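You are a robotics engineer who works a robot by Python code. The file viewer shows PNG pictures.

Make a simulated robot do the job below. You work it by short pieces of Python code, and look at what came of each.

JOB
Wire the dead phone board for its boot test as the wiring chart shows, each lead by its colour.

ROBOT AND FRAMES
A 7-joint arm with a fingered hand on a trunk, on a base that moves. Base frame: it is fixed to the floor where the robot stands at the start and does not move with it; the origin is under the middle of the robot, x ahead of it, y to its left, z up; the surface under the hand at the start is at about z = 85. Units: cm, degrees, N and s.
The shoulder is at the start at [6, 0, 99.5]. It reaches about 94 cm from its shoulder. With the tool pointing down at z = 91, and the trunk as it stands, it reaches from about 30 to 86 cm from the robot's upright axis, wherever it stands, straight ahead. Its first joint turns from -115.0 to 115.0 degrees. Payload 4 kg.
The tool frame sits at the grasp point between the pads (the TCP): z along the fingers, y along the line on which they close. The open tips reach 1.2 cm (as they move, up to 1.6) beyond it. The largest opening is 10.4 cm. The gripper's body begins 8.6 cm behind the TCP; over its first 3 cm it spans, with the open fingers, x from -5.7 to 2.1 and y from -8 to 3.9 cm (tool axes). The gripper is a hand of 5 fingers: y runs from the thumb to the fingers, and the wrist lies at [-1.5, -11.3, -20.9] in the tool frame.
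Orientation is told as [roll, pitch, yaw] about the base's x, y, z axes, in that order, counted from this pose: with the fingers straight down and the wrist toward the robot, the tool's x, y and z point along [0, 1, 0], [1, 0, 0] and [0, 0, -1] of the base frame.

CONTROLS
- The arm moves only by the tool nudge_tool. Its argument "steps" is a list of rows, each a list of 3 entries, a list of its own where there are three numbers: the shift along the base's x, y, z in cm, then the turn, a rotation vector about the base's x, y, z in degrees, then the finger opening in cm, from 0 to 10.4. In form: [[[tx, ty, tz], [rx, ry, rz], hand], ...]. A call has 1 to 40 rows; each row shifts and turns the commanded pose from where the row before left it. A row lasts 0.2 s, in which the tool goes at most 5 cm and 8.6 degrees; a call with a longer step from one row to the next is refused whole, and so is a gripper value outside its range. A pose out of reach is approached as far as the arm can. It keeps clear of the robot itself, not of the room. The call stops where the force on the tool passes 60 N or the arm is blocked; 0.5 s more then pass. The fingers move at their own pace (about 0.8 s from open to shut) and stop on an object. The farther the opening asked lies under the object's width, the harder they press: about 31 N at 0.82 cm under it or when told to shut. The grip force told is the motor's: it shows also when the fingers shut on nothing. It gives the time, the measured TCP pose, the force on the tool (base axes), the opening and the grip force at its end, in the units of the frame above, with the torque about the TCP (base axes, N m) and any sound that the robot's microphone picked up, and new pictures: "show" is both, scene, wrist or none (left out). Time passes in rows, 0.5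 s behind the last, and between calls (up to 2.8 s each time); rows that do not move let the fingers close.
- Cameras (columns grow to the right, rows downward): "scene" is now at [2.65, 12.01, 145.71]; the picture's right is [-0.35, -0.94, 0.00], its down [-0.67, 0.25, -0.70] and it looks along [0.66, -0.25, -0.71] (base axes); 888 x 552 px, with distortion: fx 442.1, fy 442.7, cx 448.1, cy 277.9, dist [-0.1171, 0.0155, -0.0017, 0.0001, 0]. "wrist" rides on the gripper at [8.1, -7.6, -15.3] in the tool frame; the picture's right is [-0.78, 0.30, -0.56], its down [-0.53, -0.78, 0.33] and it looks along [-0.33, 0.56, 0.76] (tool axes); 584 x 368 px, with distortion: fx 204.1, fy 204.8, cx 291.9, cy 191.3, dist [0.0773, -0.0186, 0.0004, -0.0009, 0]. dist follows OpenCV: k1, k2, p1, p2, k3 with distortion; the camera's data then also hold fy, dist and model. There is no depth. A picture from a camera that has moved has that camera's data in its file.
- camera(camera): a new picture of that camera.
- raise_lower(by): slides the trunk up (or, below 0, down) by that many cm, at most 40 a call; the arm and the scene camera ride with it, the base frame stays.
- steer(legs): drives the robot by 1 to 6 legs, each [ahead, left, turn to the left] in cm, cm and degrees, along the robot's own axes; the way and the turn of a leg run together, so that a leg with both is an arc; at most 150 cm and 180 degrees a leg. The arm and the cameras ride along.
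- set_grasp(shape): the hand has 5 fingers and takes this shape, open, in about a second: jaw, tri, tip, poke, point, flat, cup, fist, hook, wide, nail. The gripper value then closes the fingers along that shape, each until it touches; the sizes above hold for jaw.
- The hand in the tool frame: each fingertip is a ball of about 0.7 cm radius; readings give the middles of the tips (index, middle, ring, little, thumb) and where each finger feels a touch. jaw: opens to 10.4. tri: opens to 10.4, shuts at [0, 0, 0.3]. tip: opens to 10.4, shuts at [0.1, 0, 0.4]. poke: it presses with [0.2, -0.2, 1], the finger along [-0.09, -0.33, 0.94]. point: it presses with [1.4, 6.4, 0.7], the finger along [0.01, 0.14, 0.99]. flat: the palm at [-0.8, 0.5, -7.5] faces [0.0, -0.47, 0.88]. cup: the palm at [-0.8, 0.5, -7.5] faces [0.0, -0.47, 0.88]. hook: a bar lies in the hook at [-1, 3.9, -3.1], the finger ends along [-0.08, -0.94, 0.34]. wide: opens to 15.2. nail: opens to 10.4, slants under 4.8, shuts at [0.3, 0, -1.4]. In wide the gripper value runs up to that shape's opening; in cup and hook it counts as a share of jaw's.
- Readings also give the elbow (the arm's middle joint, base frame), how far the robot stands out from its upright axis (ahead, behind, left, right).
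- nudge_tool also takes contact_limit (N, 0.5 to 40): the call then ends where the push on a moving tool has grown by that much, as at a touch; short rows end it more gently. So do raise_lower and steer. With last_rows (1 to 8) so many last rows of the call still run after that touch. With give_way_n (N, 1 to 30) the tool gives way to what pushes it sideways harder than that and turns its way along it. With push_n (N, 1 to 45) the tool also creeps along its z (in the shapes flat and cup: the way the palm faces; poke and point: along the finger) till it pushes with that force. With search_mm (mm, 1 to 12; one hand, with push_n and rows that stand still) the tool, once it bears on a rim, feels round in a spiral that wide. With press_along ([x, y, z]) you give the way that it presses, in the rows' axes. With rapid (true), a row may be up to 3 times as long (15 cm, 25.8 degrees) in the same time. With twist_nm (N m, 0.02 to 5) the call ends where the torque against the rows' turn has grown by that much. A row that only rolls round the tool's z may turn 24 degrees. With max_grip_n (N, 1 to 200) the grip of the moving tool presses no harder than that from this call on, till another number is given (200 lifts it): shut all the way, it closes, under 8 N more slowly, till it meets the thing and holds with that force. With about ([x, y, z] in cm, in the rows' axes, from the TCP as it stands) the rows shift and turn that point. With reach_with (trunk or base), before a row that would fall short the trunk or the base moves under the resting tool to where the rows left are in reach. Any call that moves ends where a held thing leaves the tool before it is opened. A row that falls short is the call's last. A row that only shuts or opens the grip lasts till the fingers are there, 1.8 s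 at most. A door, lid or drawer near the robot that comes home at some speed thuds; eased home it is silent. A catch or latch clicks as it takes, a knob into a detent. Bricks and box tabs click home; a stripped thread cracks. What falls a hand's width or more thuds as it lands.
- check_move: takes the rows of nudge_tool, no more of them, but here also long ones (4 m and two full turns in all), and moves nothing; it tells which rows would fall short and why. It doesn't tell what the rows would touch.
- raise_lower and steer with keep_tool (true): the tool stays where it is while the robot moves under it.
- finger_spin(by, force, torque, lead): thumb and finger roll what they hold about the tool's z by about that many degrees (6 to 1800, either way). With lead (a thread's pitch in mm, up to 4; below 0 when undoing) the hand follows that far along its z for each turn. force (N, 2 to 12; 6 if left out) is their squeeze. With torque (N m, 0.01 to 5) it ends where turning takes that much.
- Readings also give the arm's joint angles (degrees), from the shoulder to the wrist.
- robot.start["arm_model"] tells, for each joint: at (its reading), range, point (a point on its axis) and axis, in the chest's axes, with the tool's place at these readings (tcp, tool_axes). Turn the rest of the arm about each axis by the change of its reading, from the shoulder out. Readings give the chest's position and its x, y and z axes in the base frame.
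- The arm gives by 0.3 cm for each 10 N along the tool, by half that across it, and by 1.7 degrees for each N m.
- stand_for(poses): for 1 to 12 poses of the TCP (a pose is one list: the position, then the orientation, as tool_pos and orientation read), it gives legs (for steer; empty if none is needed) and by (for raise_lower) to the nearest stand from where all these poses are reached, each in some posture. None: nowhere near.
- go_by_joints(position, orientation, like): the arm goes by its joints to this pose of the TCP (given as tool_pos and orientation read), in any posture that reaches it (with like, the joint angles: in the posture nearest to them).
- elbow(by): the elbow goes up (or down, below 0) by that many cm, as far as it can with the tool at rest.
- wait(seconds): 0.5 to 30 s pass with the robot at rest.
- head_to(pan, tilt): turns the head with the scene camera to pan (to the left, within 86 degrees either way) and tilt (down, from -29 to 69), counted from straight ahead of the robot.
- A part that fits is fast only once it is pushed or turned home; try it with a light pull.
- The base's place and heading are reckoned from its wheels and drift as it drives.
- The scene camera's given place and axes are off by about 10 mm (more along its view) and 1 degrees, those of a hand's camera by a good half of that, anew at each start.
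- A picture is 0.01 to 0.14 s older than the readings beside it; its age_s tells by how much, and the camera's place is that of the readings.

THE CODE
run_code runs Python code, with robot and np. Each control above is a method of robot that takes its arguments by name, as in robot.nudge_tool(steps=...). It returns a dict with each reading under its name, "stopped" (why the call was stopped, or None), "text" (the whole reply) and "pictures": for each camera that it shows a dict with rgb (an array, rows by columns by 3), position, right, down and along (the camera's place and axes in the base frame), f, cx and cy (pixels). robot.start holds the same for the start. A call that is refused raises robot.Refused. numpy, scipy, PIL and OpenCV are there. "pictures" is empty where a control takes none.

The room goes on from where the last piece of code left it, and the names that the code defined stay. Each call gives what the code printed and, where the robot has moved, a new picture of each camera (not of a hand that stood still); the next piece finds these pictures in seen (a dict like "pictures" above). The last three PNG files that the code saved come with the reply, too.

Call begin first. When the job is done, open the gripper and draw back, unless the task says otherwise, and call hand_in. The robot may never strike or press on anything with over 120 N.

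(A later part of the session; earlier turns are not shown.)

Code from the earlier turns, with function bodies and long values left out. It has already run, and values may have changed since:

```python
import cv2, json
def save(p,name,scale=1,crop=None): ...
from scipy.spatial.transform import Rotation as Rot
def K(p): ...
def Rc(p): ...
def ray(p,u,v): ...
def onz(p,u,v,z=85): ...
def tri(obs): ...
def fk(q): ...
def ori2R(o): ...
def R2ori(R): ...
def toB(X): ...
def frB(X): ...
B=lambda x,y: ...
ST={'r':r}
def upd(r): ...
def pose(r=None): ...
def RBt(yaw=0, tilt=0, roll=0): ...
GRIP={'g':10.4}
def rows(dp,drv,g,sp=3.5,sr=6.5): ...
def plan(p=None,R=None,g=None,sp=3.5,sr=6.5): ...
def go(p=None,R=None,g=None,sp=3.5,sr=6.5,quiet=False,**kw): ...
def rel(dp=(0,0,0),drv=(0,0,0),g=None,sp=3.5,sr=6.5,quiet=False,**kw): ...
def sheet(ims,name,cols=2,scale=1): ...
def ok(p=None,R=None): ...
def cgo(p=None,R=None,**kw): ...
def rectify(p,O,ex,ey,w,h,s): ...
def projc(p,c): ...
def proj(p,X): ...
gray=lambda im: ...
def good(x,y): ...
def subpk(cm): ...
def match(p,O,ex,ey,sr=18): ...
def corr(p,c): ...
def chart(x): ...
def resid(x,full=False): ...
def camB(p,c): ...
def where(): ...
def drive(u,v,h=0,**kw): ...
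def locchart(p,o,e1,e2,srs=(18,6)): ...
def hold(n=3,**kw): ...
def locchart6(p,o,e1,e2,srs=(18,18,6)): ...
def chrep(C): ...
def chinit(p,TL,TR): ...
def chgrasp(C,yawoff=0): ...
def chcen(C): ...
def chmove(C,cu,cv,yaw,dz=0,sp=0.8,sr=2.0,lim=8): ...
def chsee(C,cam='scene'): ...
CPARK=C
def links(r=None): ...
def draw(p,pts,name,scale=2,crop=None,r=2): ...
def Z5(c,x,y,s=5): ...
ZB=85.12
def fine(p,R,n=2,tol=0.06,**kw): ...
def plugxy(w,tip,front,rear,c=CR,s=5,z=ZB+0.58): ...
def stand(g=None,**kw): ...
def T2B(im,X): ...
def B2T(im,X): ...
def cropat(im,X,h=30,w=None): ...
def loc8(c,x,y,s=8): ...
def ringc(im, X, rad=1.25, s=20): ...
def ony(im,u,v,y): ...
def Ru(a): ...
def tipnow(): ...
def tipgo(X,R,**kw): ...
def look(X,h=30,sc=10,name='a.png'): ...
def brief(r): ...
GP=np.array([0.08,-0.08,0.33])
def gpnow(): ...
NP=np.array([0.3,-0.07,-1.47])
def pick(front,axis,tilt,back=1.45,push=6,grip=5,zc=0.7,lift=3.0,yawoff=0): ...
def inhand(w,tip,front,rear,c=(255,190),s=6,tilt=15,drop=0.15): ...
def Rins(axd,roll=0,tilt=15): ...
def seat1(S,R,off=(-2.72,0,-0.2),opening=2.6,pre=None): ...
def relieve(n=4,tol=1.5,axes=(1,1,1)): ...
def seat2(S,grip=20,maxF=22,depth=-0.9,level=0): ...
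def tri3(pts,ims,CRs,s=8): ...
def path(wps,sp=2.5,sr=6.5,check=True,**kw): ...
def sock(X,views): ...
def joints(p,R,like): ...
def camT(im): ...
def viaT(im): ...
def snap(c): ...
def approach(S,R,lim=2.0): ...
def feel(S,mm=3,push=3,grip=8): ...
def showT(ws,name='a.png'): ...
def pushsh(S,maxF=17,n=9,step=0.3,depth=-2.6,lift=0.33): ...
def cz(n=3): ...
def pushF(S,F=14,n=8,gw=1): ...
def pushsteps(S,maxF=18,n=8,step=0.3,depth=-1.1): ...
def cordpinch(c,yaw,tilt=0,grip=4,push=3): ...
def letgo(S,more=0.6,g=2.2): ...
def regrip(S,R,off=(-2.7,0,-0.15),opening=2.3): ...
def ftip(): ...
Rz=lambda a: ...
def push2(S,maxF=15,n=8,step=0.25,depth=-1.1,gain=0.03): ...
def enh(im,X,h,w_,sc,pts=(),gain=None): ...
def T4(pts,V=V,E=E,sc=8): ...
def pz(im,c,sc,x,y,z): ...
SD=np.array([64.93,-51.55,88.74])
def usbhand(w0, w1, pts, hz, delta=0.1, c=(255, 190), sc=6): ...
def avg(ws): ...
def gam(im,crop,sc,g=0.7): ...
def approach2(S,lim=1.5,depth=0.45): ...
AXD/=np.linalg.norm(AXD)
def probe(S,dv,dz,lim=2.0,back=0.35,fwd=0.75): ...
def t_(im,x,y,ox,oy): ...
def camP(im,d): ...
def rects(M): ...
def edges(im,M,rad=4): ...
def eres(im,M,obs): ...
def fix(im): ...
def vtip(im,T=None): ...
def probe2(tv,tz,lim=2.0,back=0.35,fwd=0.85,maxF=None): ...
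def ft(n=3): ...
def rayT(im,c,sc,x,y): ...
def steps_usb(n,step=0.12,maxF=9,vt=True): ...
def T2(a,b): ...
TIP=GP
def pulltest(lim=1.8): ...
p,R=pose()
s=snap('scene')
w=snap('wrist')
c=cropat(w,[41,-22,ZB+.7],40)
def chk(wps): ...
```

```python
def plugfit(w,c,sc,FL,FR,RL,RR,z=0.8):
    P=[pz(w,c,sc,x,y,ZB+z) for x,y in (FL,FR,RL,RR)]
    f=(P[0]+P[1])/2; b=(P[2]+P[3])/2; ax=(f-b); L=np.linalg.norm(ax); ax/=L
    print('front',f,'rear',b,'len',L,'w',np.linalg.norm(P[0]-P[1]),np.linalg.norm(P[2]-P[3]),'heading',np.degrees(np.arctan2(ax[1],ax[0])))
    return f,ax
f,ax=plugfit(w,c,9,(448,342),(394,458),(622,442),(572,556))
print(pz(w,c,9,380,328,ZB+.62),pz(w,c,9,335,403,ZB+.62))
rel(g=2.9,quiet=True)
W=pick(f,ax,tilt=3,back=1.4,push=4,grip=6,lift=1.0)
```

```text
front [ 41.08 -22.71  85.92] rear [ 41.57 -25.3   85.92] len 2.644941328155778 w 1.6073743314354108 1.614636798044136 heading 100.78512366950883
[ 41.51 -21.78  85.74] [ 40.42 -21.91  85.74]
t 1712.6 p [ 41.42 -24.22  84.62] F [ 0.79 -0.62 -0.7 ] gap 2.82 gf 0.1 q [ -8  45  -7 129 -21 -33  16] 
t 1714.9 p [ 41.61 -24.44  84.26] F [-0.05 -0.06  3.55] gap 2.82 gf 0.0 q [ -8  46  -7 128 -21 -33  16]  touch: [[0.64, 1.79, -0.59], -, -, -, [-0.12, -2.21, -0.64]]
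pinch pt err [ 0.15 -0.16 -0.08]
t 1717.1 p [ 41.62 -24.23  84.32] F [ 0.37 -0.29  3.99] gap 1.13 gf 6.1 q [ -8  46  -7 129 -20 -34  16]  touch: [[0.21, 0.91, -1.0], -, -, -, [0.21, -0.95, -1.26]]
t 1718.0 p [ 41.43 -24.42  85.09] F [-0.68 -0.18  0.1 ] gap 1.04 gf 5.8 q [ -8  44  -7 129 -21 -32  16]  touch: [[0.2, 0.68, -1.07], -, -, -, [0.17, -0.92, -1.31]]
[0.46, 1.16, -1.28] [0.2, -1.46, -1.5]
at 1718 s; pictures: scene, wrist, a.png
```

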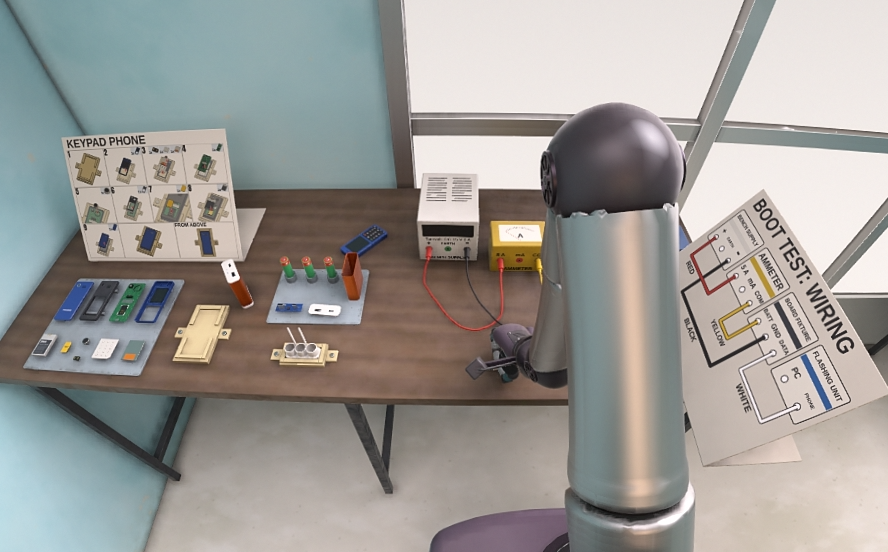

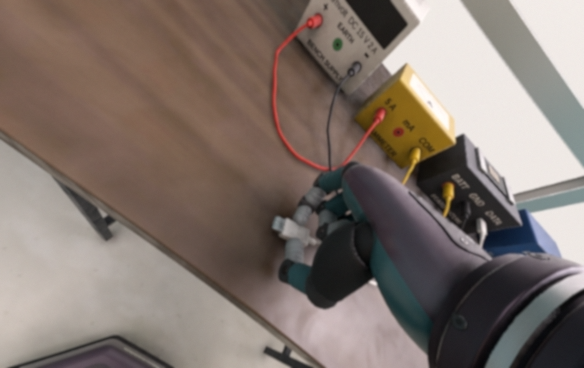

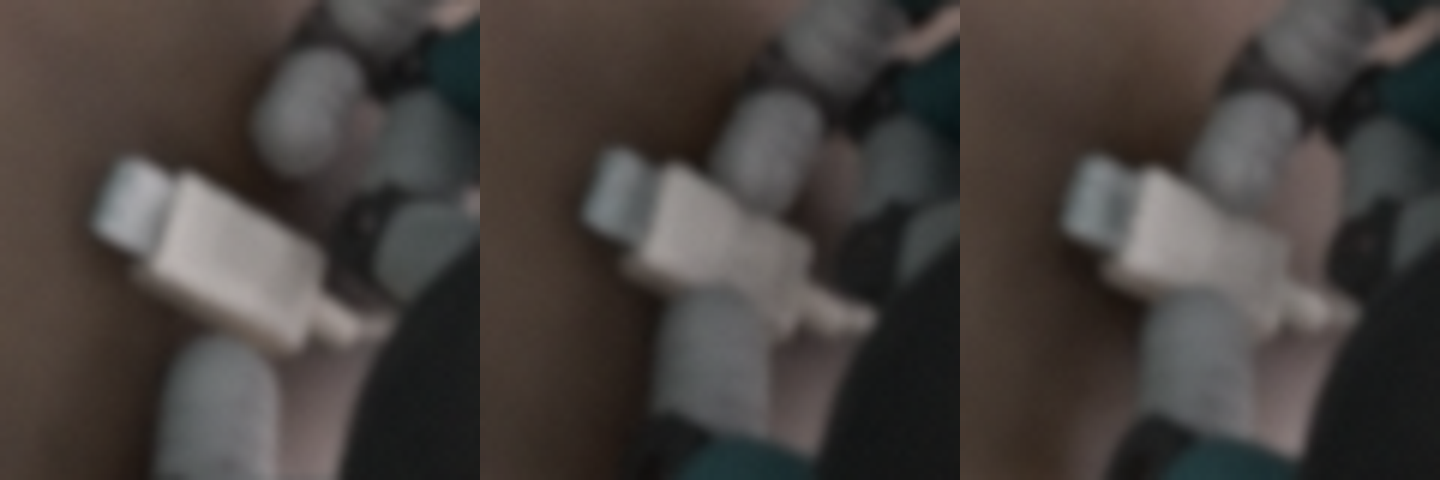

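```python
p,R=pose()
path([([40.5,-26,p[2]],RBt(50,3)),([39.5,-30,p[2]],RBt(98,3))],sp=0.8,sr=4,contact_limit=4)
print(links()[3])
w=snap('wrist'); save(w,'a.png',2.5)
```

```text
t 1722.8 p [ 39.61 -29.9   85.18] F [-0.74 -0.72  0.4 ] gap 1.04 gf 6.4 q [   9   51   -7  102 -132  -57   31]  touch: [[0.06, 0.77, -1.08], -, -, -, [0.15, -0.85, -1.31]]
[ 29.15 -34.05 137.11]
at 1723 s; pictures: scene, wrist, a.png
```

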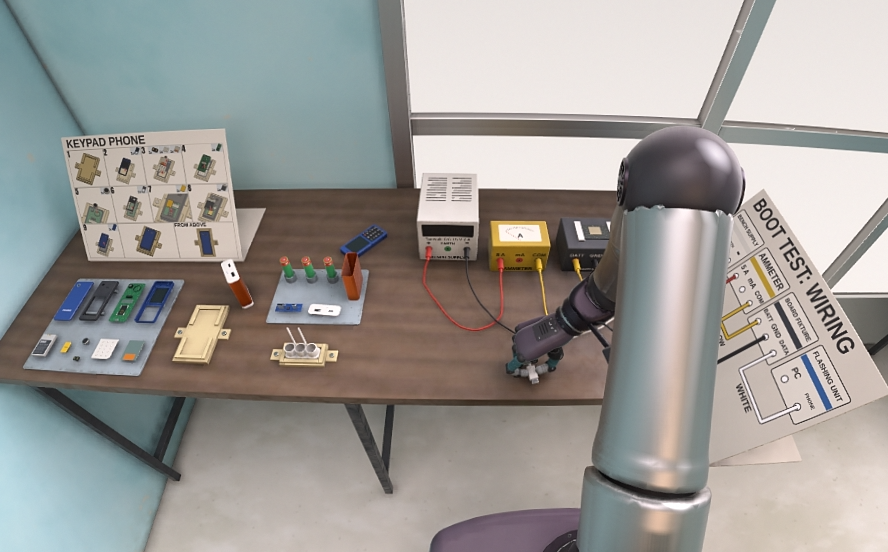

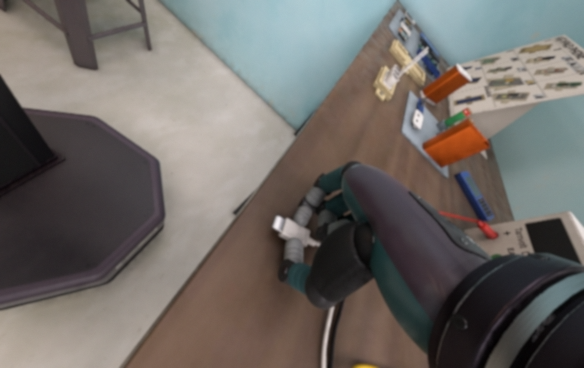

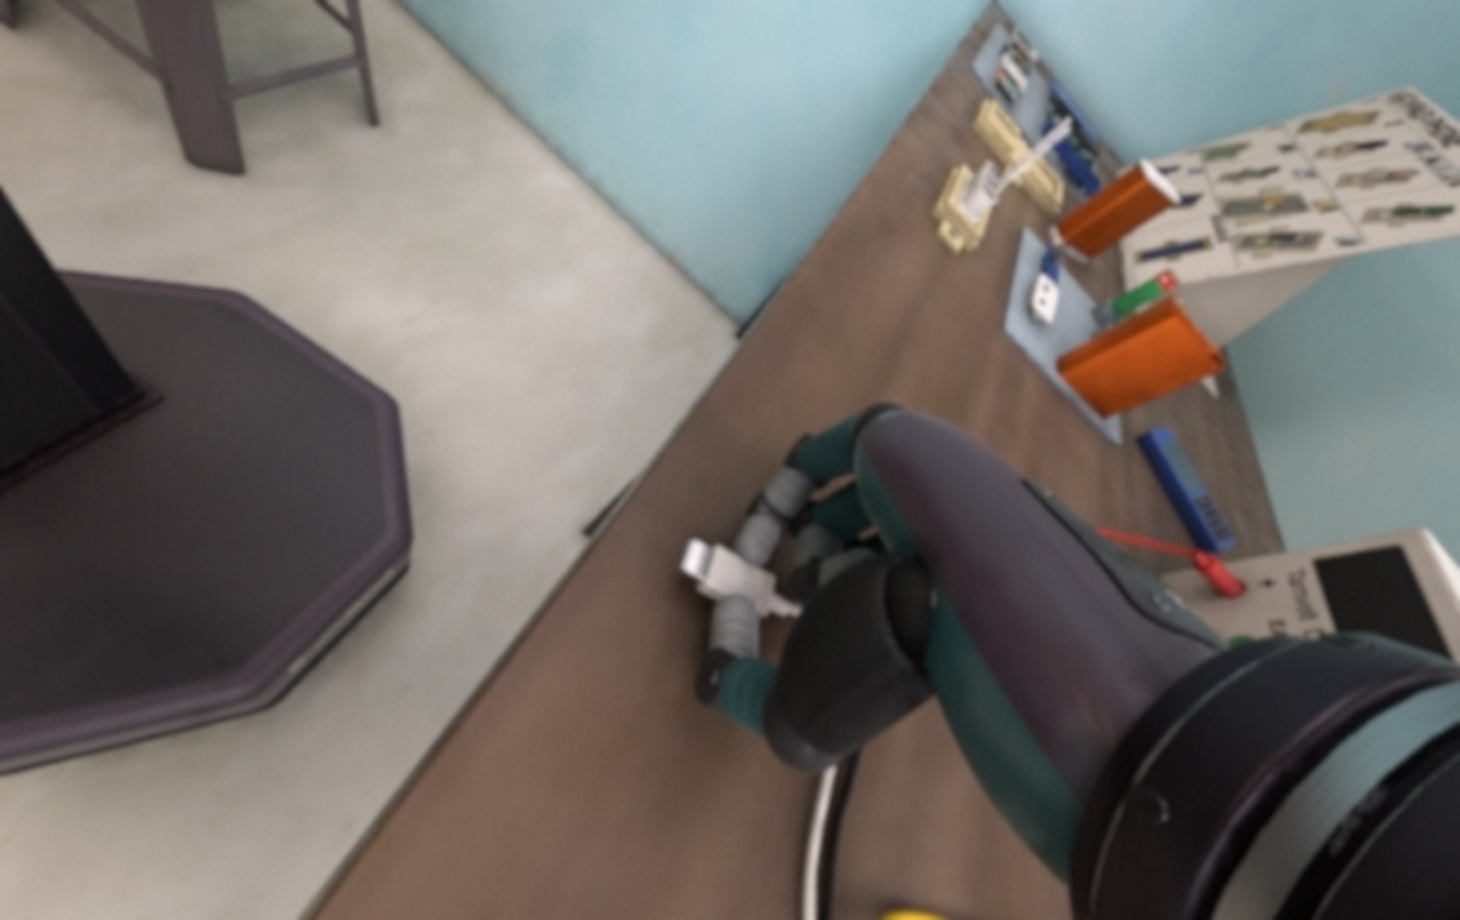

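```python
S_=avg([snap('scene') for i in range(4)]); w=avg([snap('wrist') for i in range(4)])
sheet([gam(S_,(515,360,555,400),16,1.0),gam(w,(265,205,305,245),16,1.0)],'a.png')
print([j['range'] for j in robot.start['arm_model']['joints']] if 'joints' in robot.start['arm_model'] else robot.start['arm_model'])
```

```text
{'at': [47.64, 5.3, -12.29, 74.41, 32.86, 81.11, -59.23], 'range': [[-112.0, 112.0], [-18.0, 155.0], [-147.0, 147.0], [2.0, 152.0], [-164.0, 164.0], [-115.0, 115.0], [-172.0, 172.0]], 'point': [[5.95, 0.01, -9.99], [5.94, 0.01, 0.01], [6.59, -0.7, 10.47], [8.1, -2.37, 34.87], [13.66, -11.88, 36.9], [25.48, -32.08, 41.21], [29.7, -32.08, 35.62]], 'axis': [[0.0006, -0.0001, -1.0], [0.7389, 0.6738, 0.0003], [0.0617, -0.0681, 0.9958], [0.8648, 0.5018, -0.0192], [0.4966, -0.8489, 0.1811], [0.686, 0.5117, 0.5174], [0.6022, -0.0002, -0.7983]], 'slides': [False, False, False, False, False, False, False], 'tcp': [36.84, -30.58, 20.29], 'tool_axes': [[0.0001, 1.0, -0.0001], [1.0, -0.0001, 0.0005], [0.0005, -0.0001, -1.0]]}
at 1723 s; pictures: a.png
```

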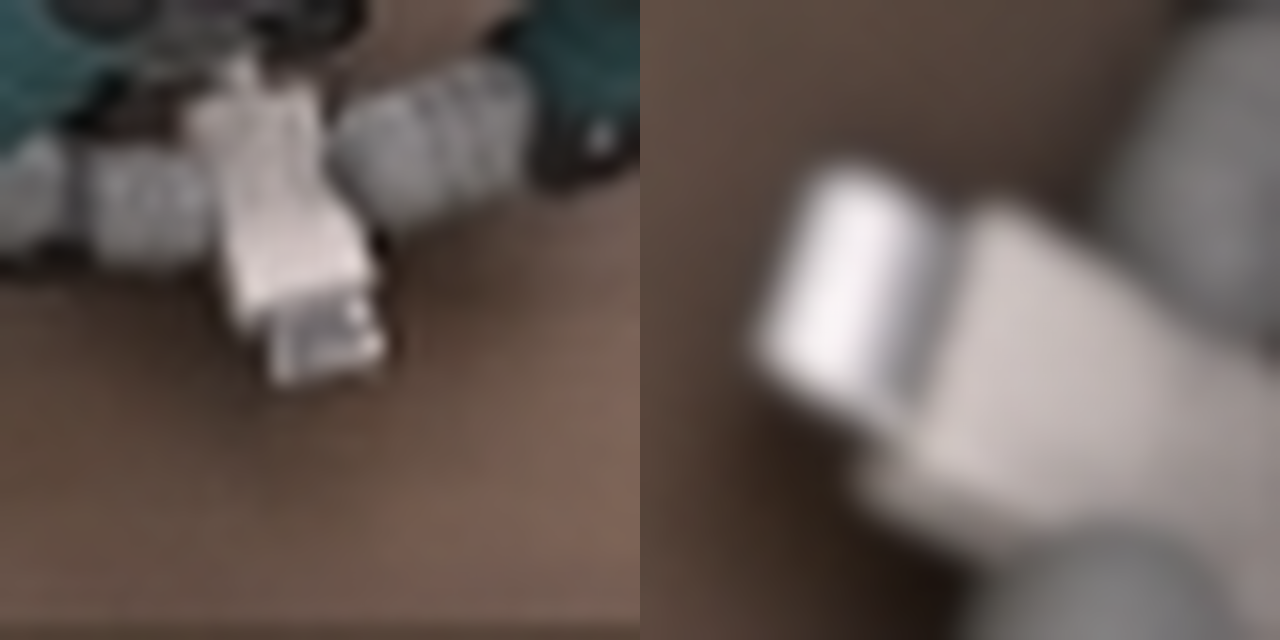

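```python
r=rel([0,0,-0.85],sp=0.2,contact_limit=2)
rel(g=2.0,quiet=True); rel(g=2.9,quiet=True)
r=rel([0,0,6],sp=1.5)
w1=snap('wrist')
path([([40,-30,93],RBt(20,3)),([41,-30,93],RBt(-45,3)),([41.5,-30,92],RBt(-82,3))],sp=2,sr=6.5)
w=snap('wrist'); sheet([w1,w],'a.png',1,2)
```

```text
t 1724.3 p [ 39.49 -29.88  84.34] F [1.49 0.61 0.5 ] gap 1.04 gf 6.2 q [   9   52   -7  102 -132  -56   31]  touch: [[0.04, 0.64, -1.0], -, -, -, [0.15, -0.86, -1.29]]
t 1727.9 p [ 39.77 -29.94  90.21] F [0.39 0.1  0.1 ] gap 2.85 gf 0.1 q [   8   44   -8  104 -135  -61   36] 
t 1733.9 p [ 41.32 -29.98  92.08] F [-0.01 -0.73  1.3 ] gap 2.85 gf 0.1 q [-70  66 -69 116  38  38  70]
at 1734 s; pictures: scene, wrist, a.png
```

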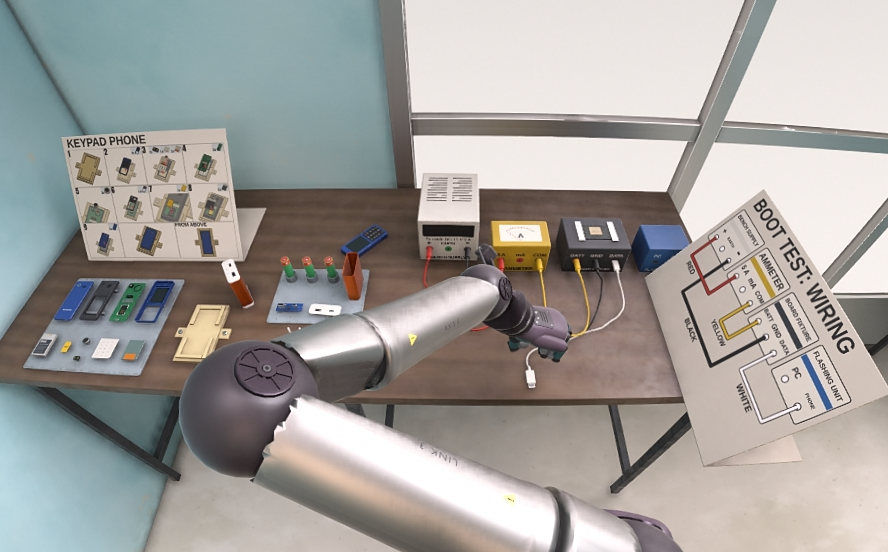

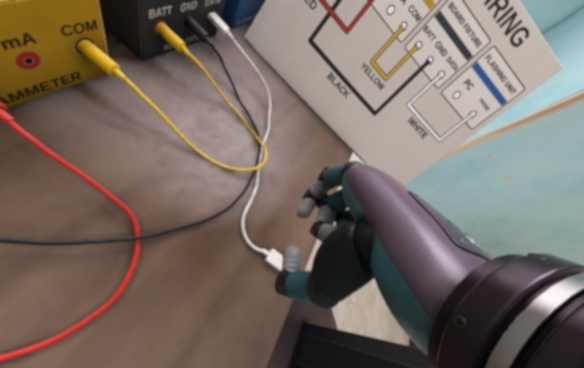

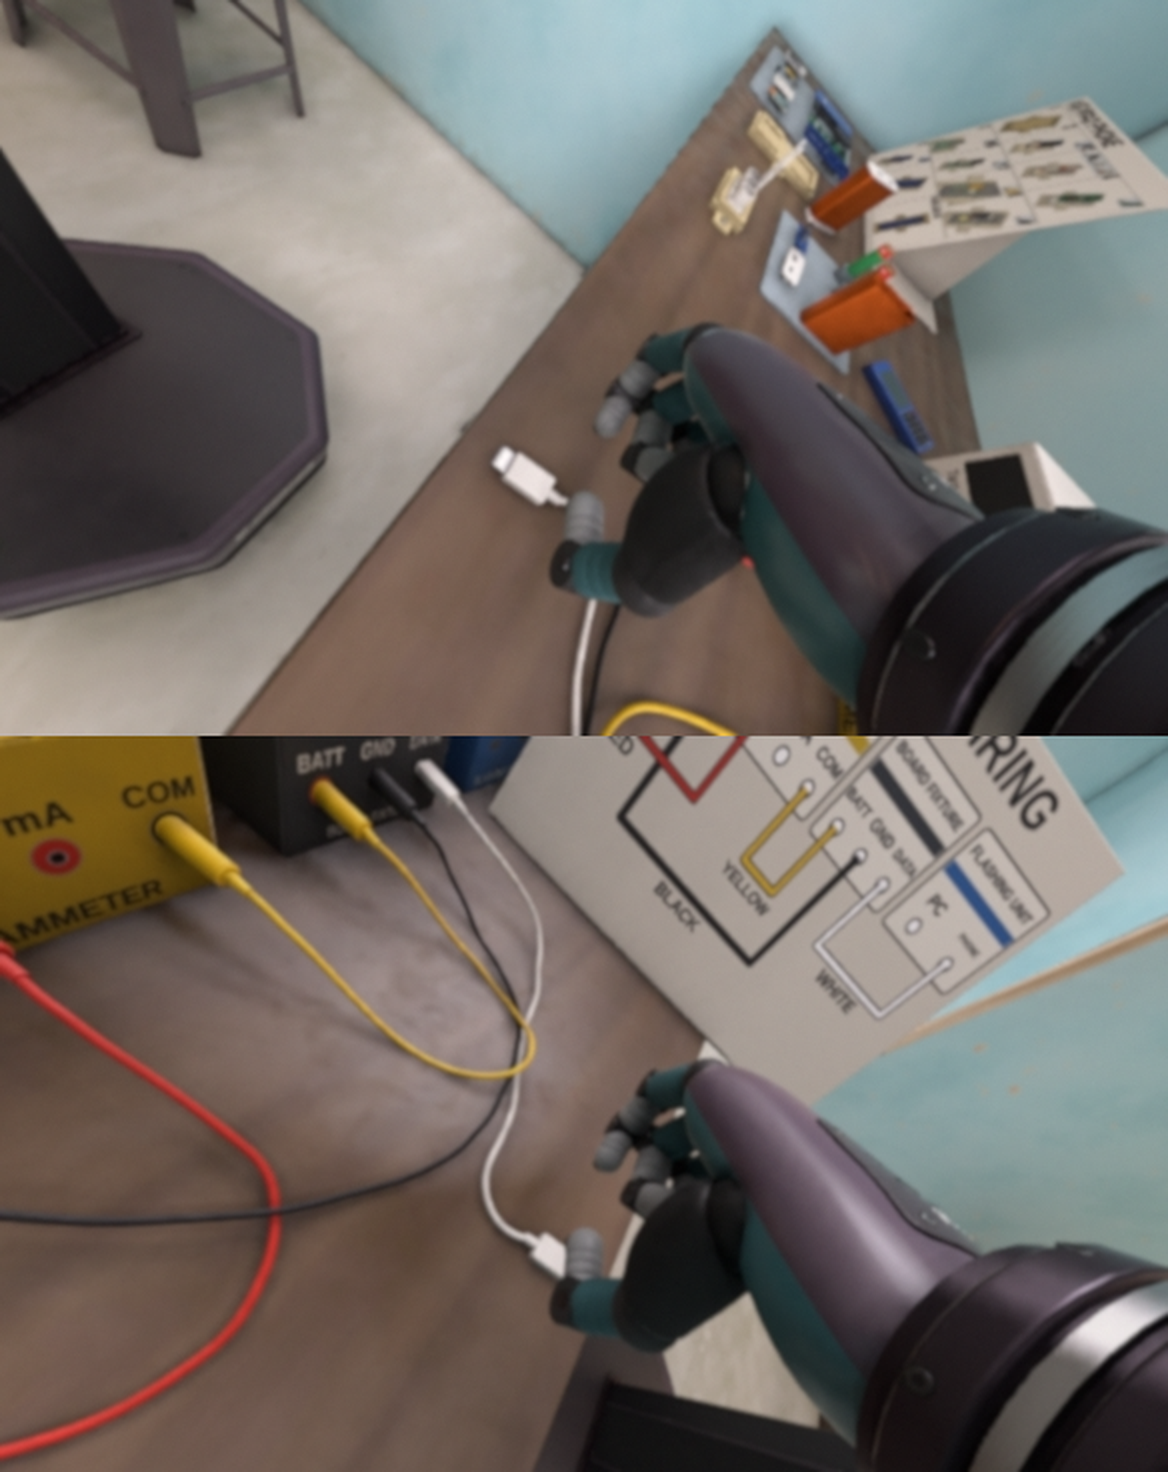

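```python
print(links())
cgo([38.6,-30.3,89.5],RBt(-82,3),sp=1.5)
w=snap('wrist'); c=cropat(w,[39.3,-30,ZB+.7],30); save(gam(w,c,12,1.0),'a.png'); print(c)
```

```text
[[  1.96 -29.68 105.36]
 [  1.97 -29.67 115.36]
 [  5.34 -20.67 119.6 ]
 [ 13.21   0.33 129.49]
 [ 20.88  -5.9  124.22]
 [ 37.19 -19.13 113.01]
 [ 38.04 -23.27 107.43]]
t 1734.9 p [ 38.69 -30.3   89.36] F [ 0.14 -0.9   0.5 ] gap 2.85 gf 0.1 q [-71  67 -65 121  41  32  70] 
(237, 211, 297, 271)
at 1735 s; pictures: scene, wrist, a.png
```

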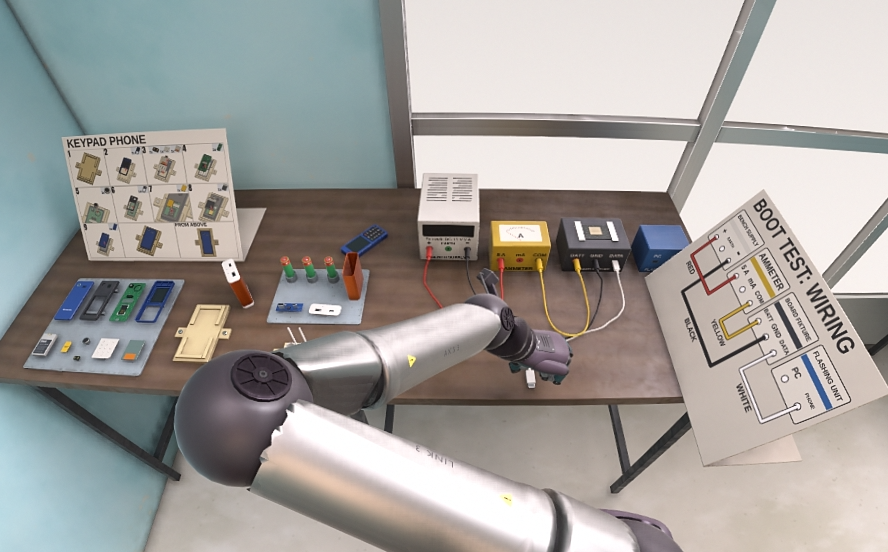

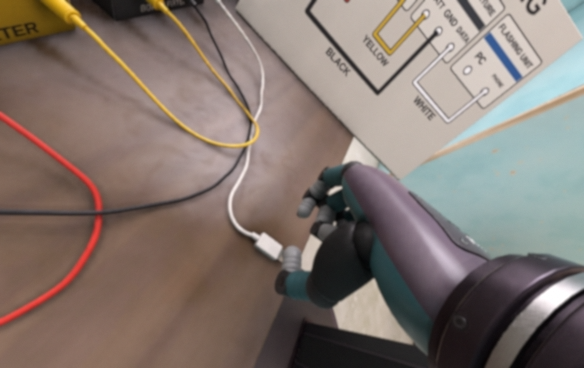

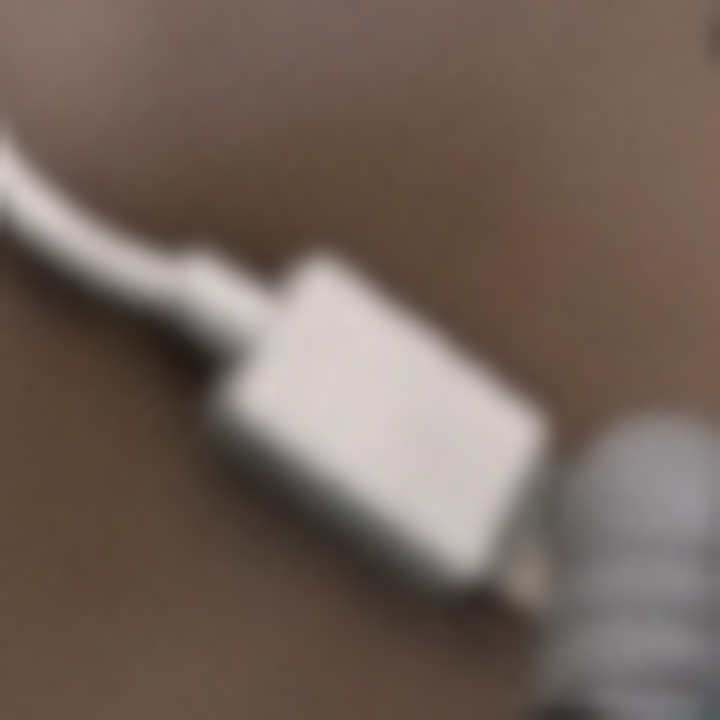

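```python
f,ax=plugfit(w,c,12,(320,250),(215,392),(552,420),(468,585))
W=pick(f,ax,tilt=3,back=1.25,push=4,grip=6,lift=1.0)
```

```text
front [ 40.35 -29.78  85.92] rear [ 37.6  -29.74  85.92] len 2.750829034339054 w 1.5776398009698211 1.6654109557010057 heading -0.8515953378284126
t 1737.9 p [ 38.76 -29.81  84.47] F [ 0.42 -0.41 -0.6 ] gap 2.85 gf 0.0 q [-68  75 -61 116  45  37  79] 
t 1740.1 p [ 38.85 -29.86  84.19] F [-0.05 -0.35  3.  ] gap 2.96 gf 0.0 q [-68  75 -61 116  45  37  79]  touch: [[0.58, 1.82, -0.72], -, -, -, -]
pinch pt err [-0.03 -0.03 -0.14]
t 1742.3 p [ 38.75 -29.81  84.24] F [ 0.01 -0.24  4.2 ] gap 1.19 gf 6.1 q [-68  75 -61 116  45  37  79]  touch: [[0.16, 0.65, -1.0], -, -, -, [0.04, -1.23, -1.1]]
t 1743.2 p [ 38.76 -29.8   85.29] F [-0.1  -0.03  0.4 ] gap 1.13 gf 6.1 q [-69  74 -62 116  44  38  79]  touch: [[0.13, 0.39, -1.14], -, -, -, [0.14, -1.14, -1.22]]
[0.33, 0.91, -1.26] [0.15, -1.83, -1.45]
at 1743 s; pictures: scene, wrist, a.png
```

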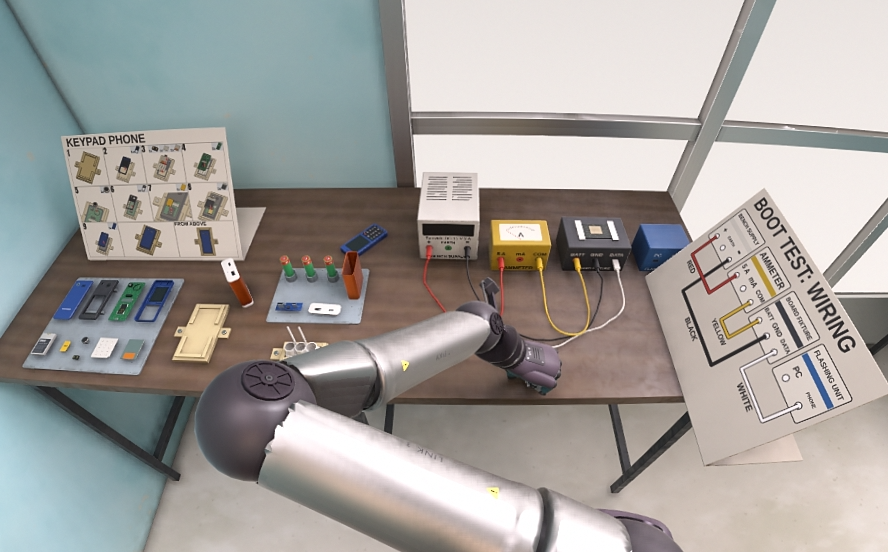

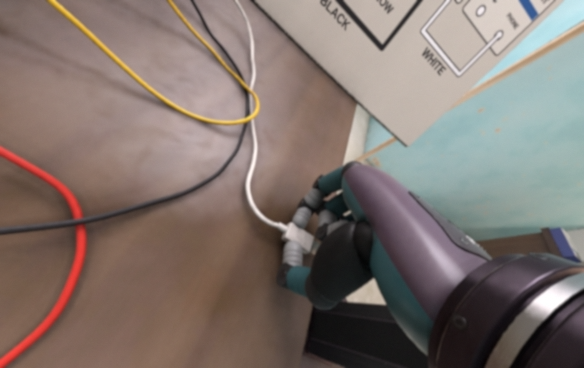

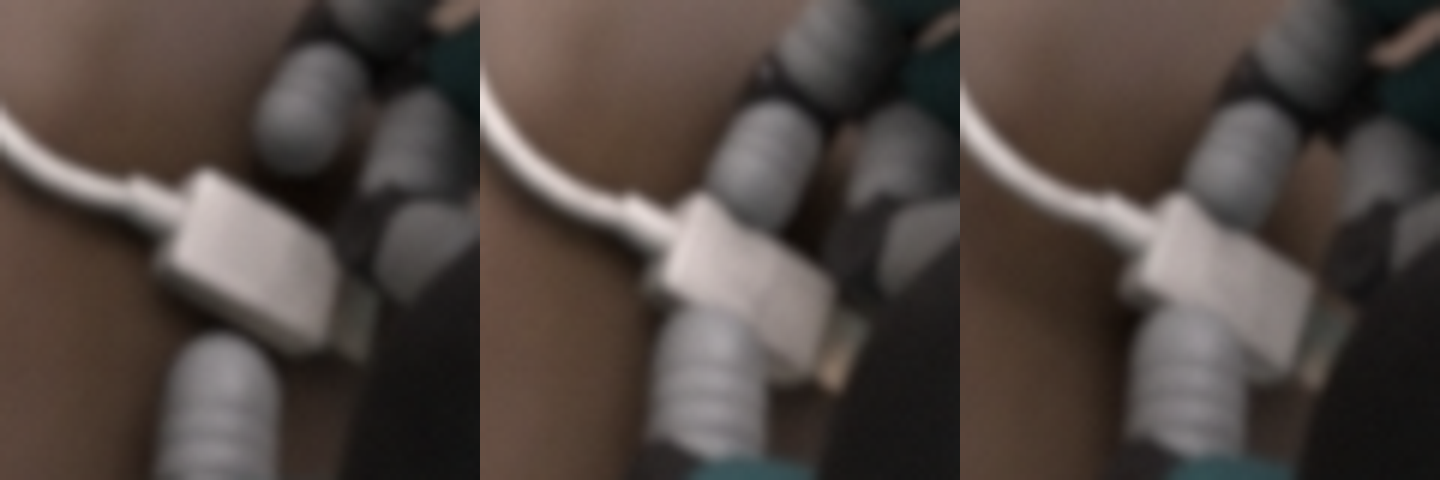

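```python
p,R=pose(); z=p[2]+0.3
path([([38.5,-36,z],RBt(-50,3)),([39,-43,z],RBt(-20,3)),([41,-49,z],RBt(10,3))],sp=0.9,sr=4,contact_limit=4)
print(links()[3])
w=snap('wrist'); save(w,'a.png',2.5)
```

```text
t 1752.2 p [ 41.   -48.98  85.45] F [ 0.21  0.78 -0.5 ] gap 1.13 gf 6.5 q [ 25  48 -17 115 -78 -40  42]  touch: [[0.24, 0.4, -1.06], -, -, -, [0.13, -1.12, -1.2]]
[ 25.49 -40.67 138.71]
at 1752 s; pictures: scene, wrist, a.png
```

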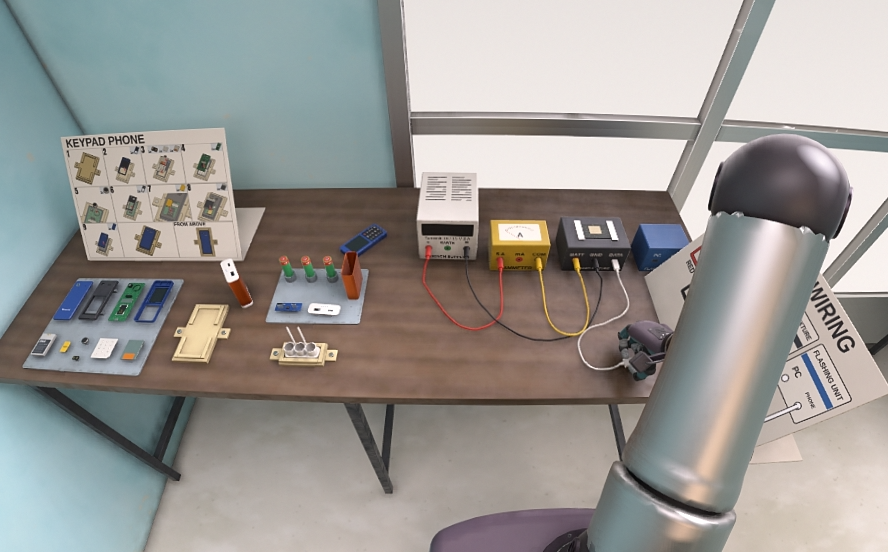

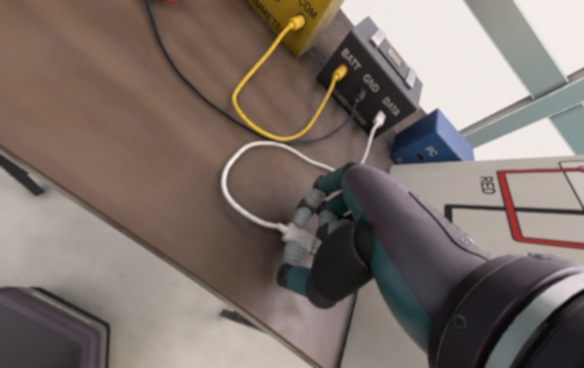

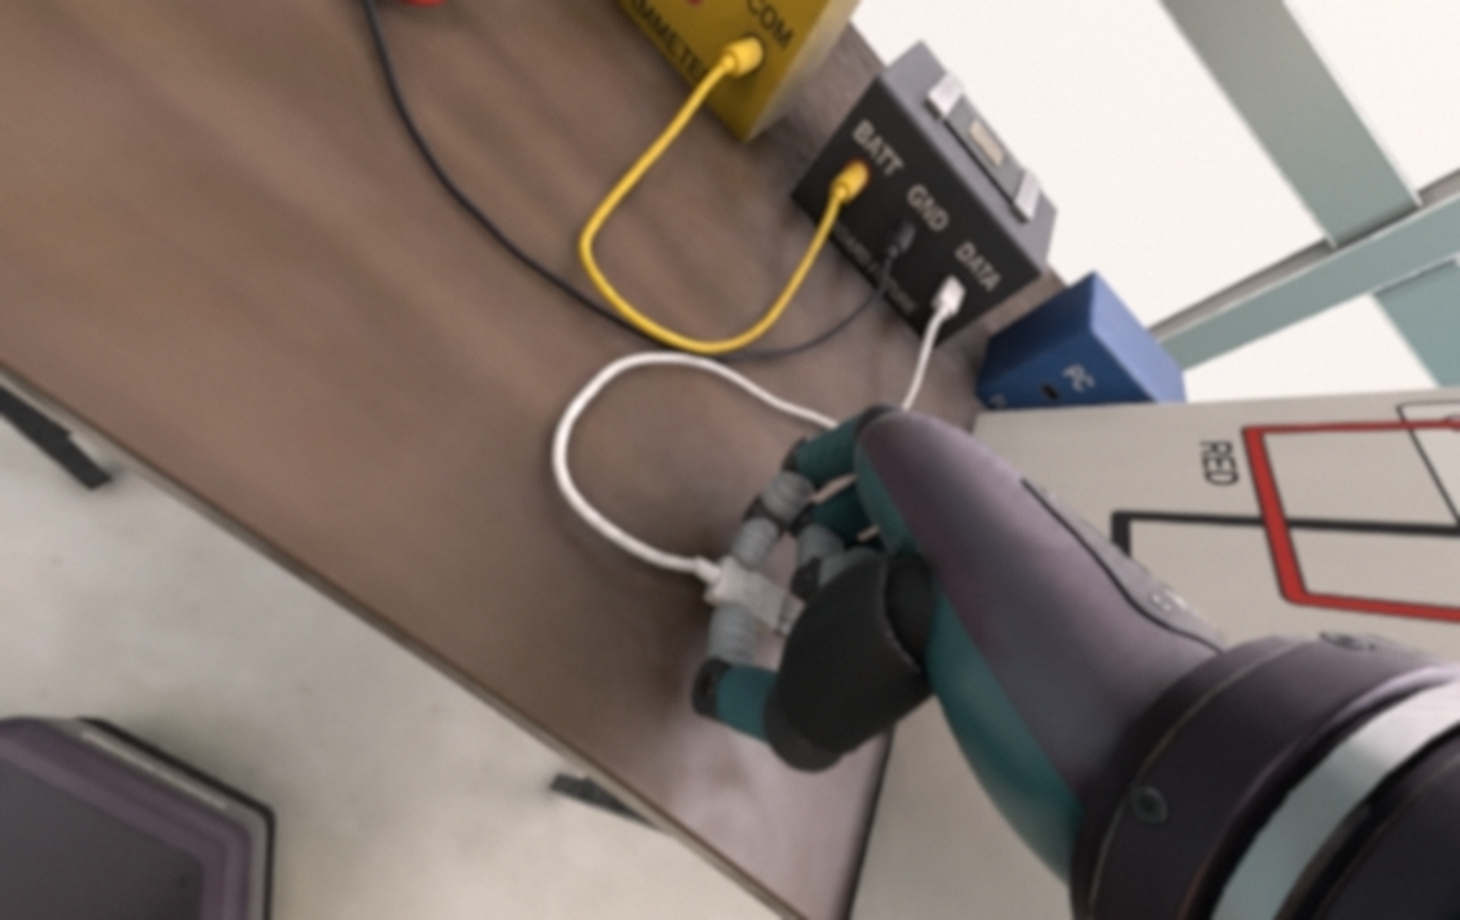

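```python
s=snap('scene')
for x,y in [(620,280),(627,295),(626,310),(610,320),(585,330),(580,345),(588,362),(605,369),(622,364)]: print(onz(s,x,y,ZB+0.3))
print('yellow',[onz(s,x,y,ZB+0.3) for x,y in [(570,335),(586,325)]], [pz(w,(0,0),2.5,x,y,ZB+.3) for x,y in [(585,245),(700,348)]])
print('white w',[pz(w,(0,0),2.5,x,y,ZB+.3) for x,y in [(830,424),(660,358),(560,450),(650,558)]])
print('chart edge',[pz(w,(0,0),2.5,x,y,ZB+.1) for x,y in [(975,414),(890,740),(848,915)]])
print(CPARK); C=chsee(CPARK)
save(s,'a.png',4,(520,200,720,420))
```

```text
[ 61.95 -53.21  85.42]
[ 57.68 -53.65  85.42]
[ 53.68 -52.33  85.42]
[ 51.21 -48.22  85.42]
[ 48.9  -42.44  85.42]
[ 45.39 -40.71  85.42]
[ 41.53 -41.52  85.42]
[ 39.91 -44.51  85.42]
[ 40.87 -48.11  85.42]
yellow [array([ 47.78, -39.14,  85.42]), array([ 50.11, -42.9 ,  85.42])] [array([ 49.56, -36.17,  85.42]), array([ 49.75, -42.42,  85.42])]
white w [array([ 52.12, -49.82,  85.42]), array([ 47.65, -41.44,  85.42]), array([ 41.28, -41.09,  85.42]), array([ 40.17, -45.85,  85.42])]
chart edge [array([ 63.17, -59.04,  85.22]), array([ 40.61, -58.33,  85.22]), array([ 34.81, -58.13,  85.22])]
(array([ 62.63, -71.71, 111.77]), array([-1.  , -0.01, -0.  ]), array([-0.  ,  0.5 , -0.87]))
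n 32 rms 0.17819162384537868
TL [ 62.05 -73.9  111.55] TR [ 20.01 -72.51 111.42] BL [ 62.62 -58.98  85.55] BR [ 20.59 -57.6   85.41] lean 29.85381489589794
centre (array([ 41.29, -67.69,  85.48]), np.float64(-91.8897972650819))
at 1752 s; pictures: a.png
```

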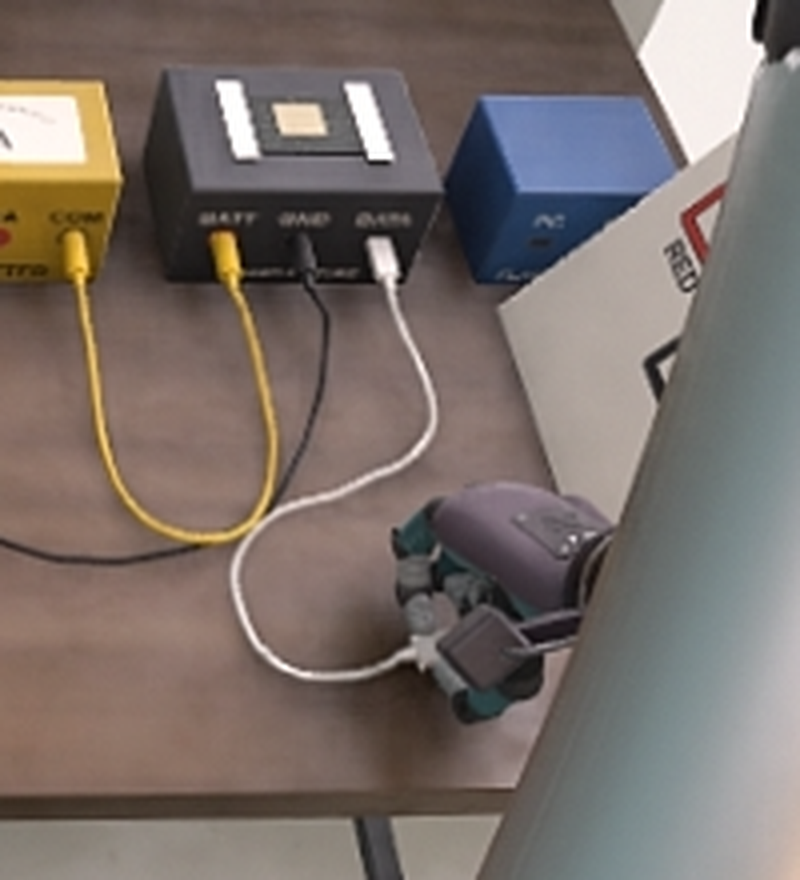

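```python
print(ST['r']['fingertips'])
p,R=pose(); z=p[2]
path([([43,-52,z],RBt(10,3)),([46,-52.5,z],RBt(12,3))],sp=0.6,sr=4,contact_limit=2.5)
r=rel([0,0,-1.1],sp=0.2,contact_limit=2)
rel(g=2.0,quiet=True); rel(g=2.9,quiet=True)
r=rel([0,0,3],sp=1.0,contact_limit=3); r=rel([0,0,4],sp=1.5)
w=snap('wrist'); save(w,'a.png',2.5)
```

```text
[[0.33, 0.91, -1.26], [-0.84, -0.16, -5.89], [-2.49, -0.46, -6.5], [-3.8, -0.48, -7.03], [0.15, -1.83, -1.45]]
t 1755.4 p [ 45.86 -52.49  85.47] F [-0.13  0.48 -1.1 ] gap 1.13 gf 6.2 q [ 26  52 -18 102 -88 -42  53]  touch: [[0.16, 0.36, -1.17], -, -, -, [0.08, -1.29, -1.21]]
t 1757.0 p [ 45.85 -52.48  84.45] F [ 0.33  0.3  -0.6 ] gap 1.13 gf 5.8 q [ 26  54 -18 101 -86 -42  52]  touch: [[0.2, 0.39, -1.07], -, -, -, [0.13, -1.2, -1.29]]
t 1761.0 p [ 46.08 -52.65  87.39] F [-0.27  0.24 -0.1 ] gap 2.8 gf 0.0 q [ 25  50 -19 102 -90 -42  56] 
t 1762.1 p [ 46.07 -52.5   91.42] F [ 0.05  1.36 -0.2 ] gap 2.8 gf 0.0 q [ 23  44 -22 104 -96 -43  63]
at 1762 s; pictures: scene, wrist, a.png
```

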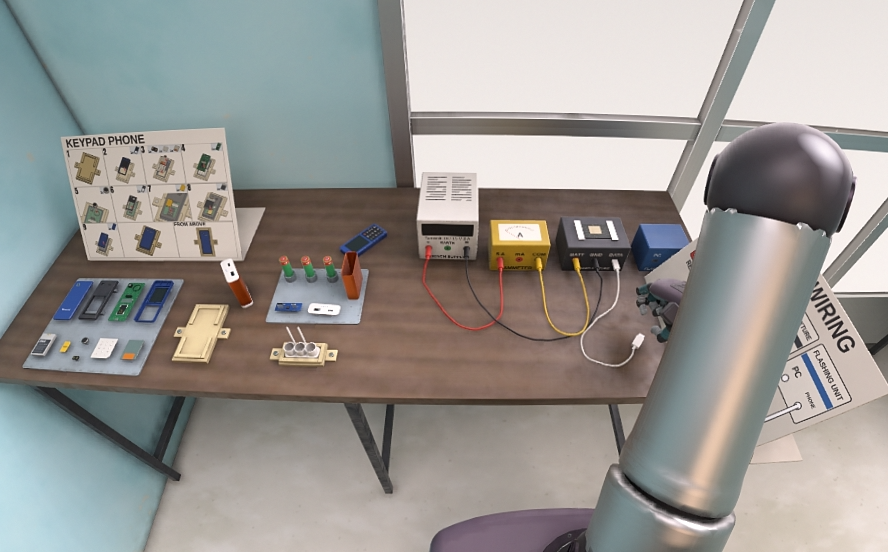

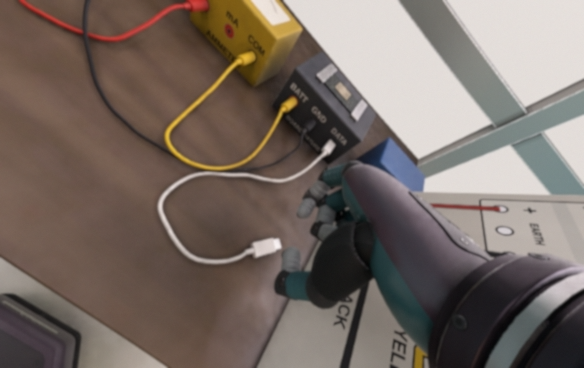

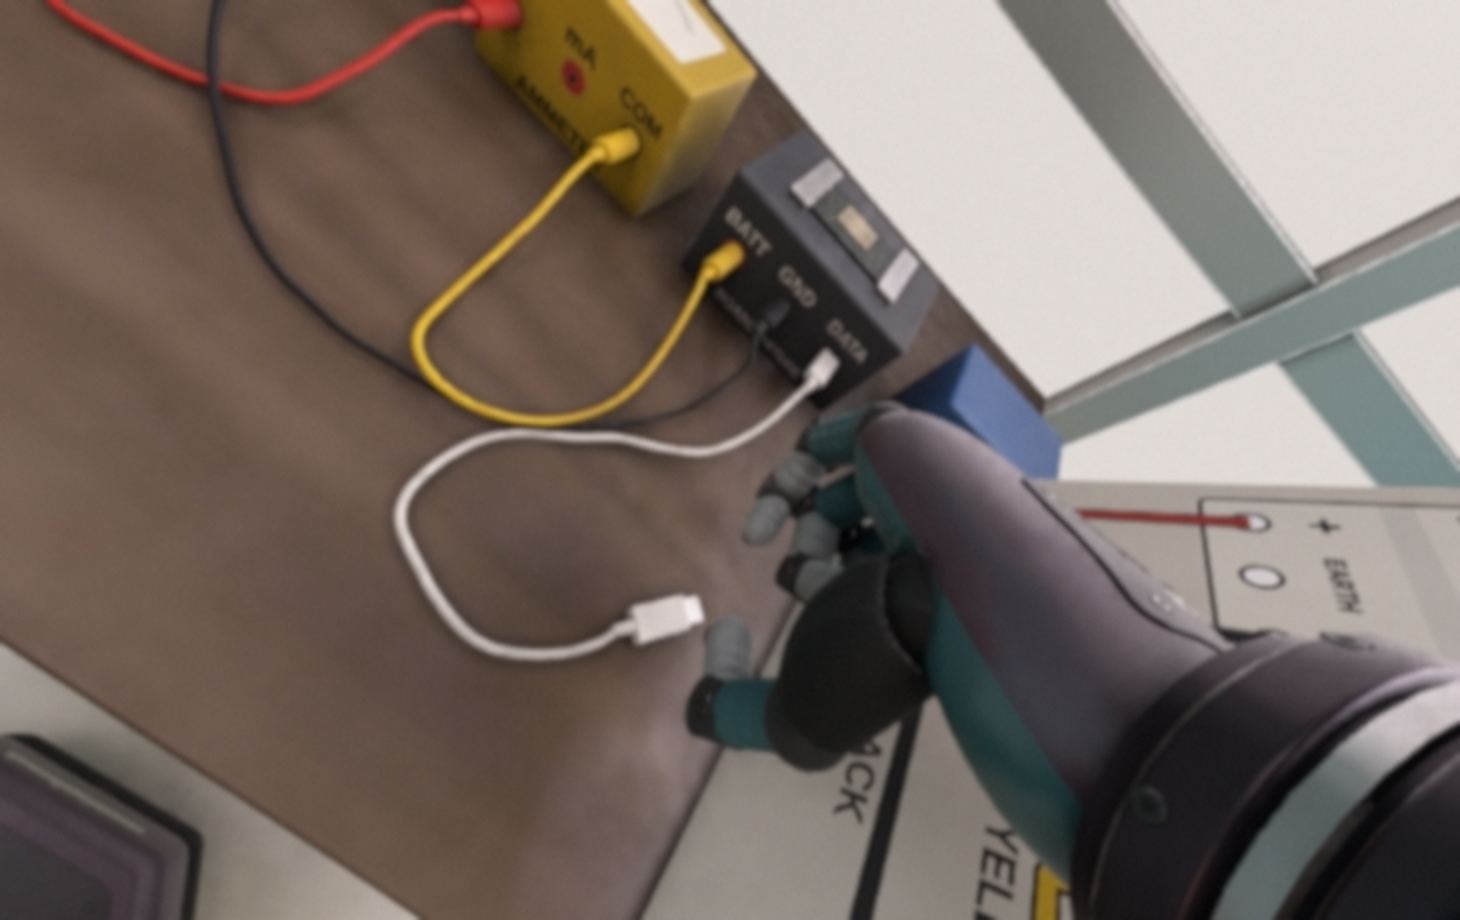

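```python
VW=[w]
cgo([42,-46,92],RBt(-30,3),sp=2.5); VW.append(snap('wrist'))
cgo([42,-38,91],RBt(-70,3),sp=2.5); VW.append(snap('wrist'))
cgo([42,-28,92],RBt(-50,3),sp=2.5); VW.append(snap('wrist'))
s=snap('scene')
sheet(VW,'a.png',2,1.3)
def score(im,col):
    a=cv2.GaussianBlur(np.asarray(im['rgb']).astype(np.float32),(0,0),0.8); r,g,b=a[...,0],a[...,1],a[...,2]
    if col=='y': return np.clip((g-b-30)/60,0,1)
    if col=='r': return np.clip((r-g-50)/60,0,1)
    if col=='w': return np.clip((a.min(2)-130)/60,0,1)
    if col=='k': return np.clip((80-r)/30,0,1)
from scipy.ndimage import map_coordinates
def carve(views,col,ur,vr):
    U,Vv,Z=np.meshgrid(np.arange(*ur,0.2),np.arange(*vr,0.2),np.arange(85.0,90,0.2),indexing='ij'); X=np.stack([U,Vv,Z],-1).reshape(-1,3)
    t=0
    for im in views:
        q=proj(im,X); t=t+map_coordinates(score(im,col),[q[:,1],q[:,0]],order=1,cval=0)
    return X,t
X,t=carve(VW+[s],'y',(44,60),(-48,-30))
for u in np.arange(46,60,2):
    for v0,v1 in[(-48,-39),(-39,-30)]:
        m=(abs(X[:,0]-u-1)<1)&(X[:,1]>v0)&(X[:,1]<v1); i=np.argmax(t[m]); print(X[m][i],round(t[m][i],1),end=' | ')
    print()
```

```text
t 1764.0 p [ 41.86 -46.14  91.95] F [ 0.23  0.68 -0.3 ] gap 2.8 gf 0.0 q [ -1  34 -28 127 -35 -19  51] 
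t 1766.6 p [ 42.08 -37.85  91.07] F [ 0.84  0.33 -0.1 ] gap 2.8 gf 0.0 q [-48  50 -53 122  11  12  71] 
t 1767.9 p [ 41.98 -28.17  92.  ] F [0.11 0.75 0.1 ] gap 2.8 gf 0.2 q [-62  46 -53 126   7   7  68] 
[ 47.4 -39.8  86.4] 4.0 | [ 47.4 -38.6  86.4] 4.0 | 
[ 48.  -41.2  86.2] 3.3 | [ 48.  -37.2  86.2] 3.2 | 
[ 50.  -42.8  85.6] 2.9 | [ 51.2 -35.6  85.2] 3.1 | 
[ 53.4 -44.   85.4] 2.1 | [ 53.4 -35.2  85.2] 3.2 | 
[ 55.  -44.2  85.6] 2.2 | [ 55.8 -35.   86. ] 3.6 | 
[ 57.2 -44.   86.4] 2.3 | [ 57.4 -35.   86.6] 3.8 | 
[ 59.8 -43.4  88. ] 2.7 | [ 59.2 -34.8  87.6] 4.0 |
at 1768 s; pictures: scene, wrist, a.png
```

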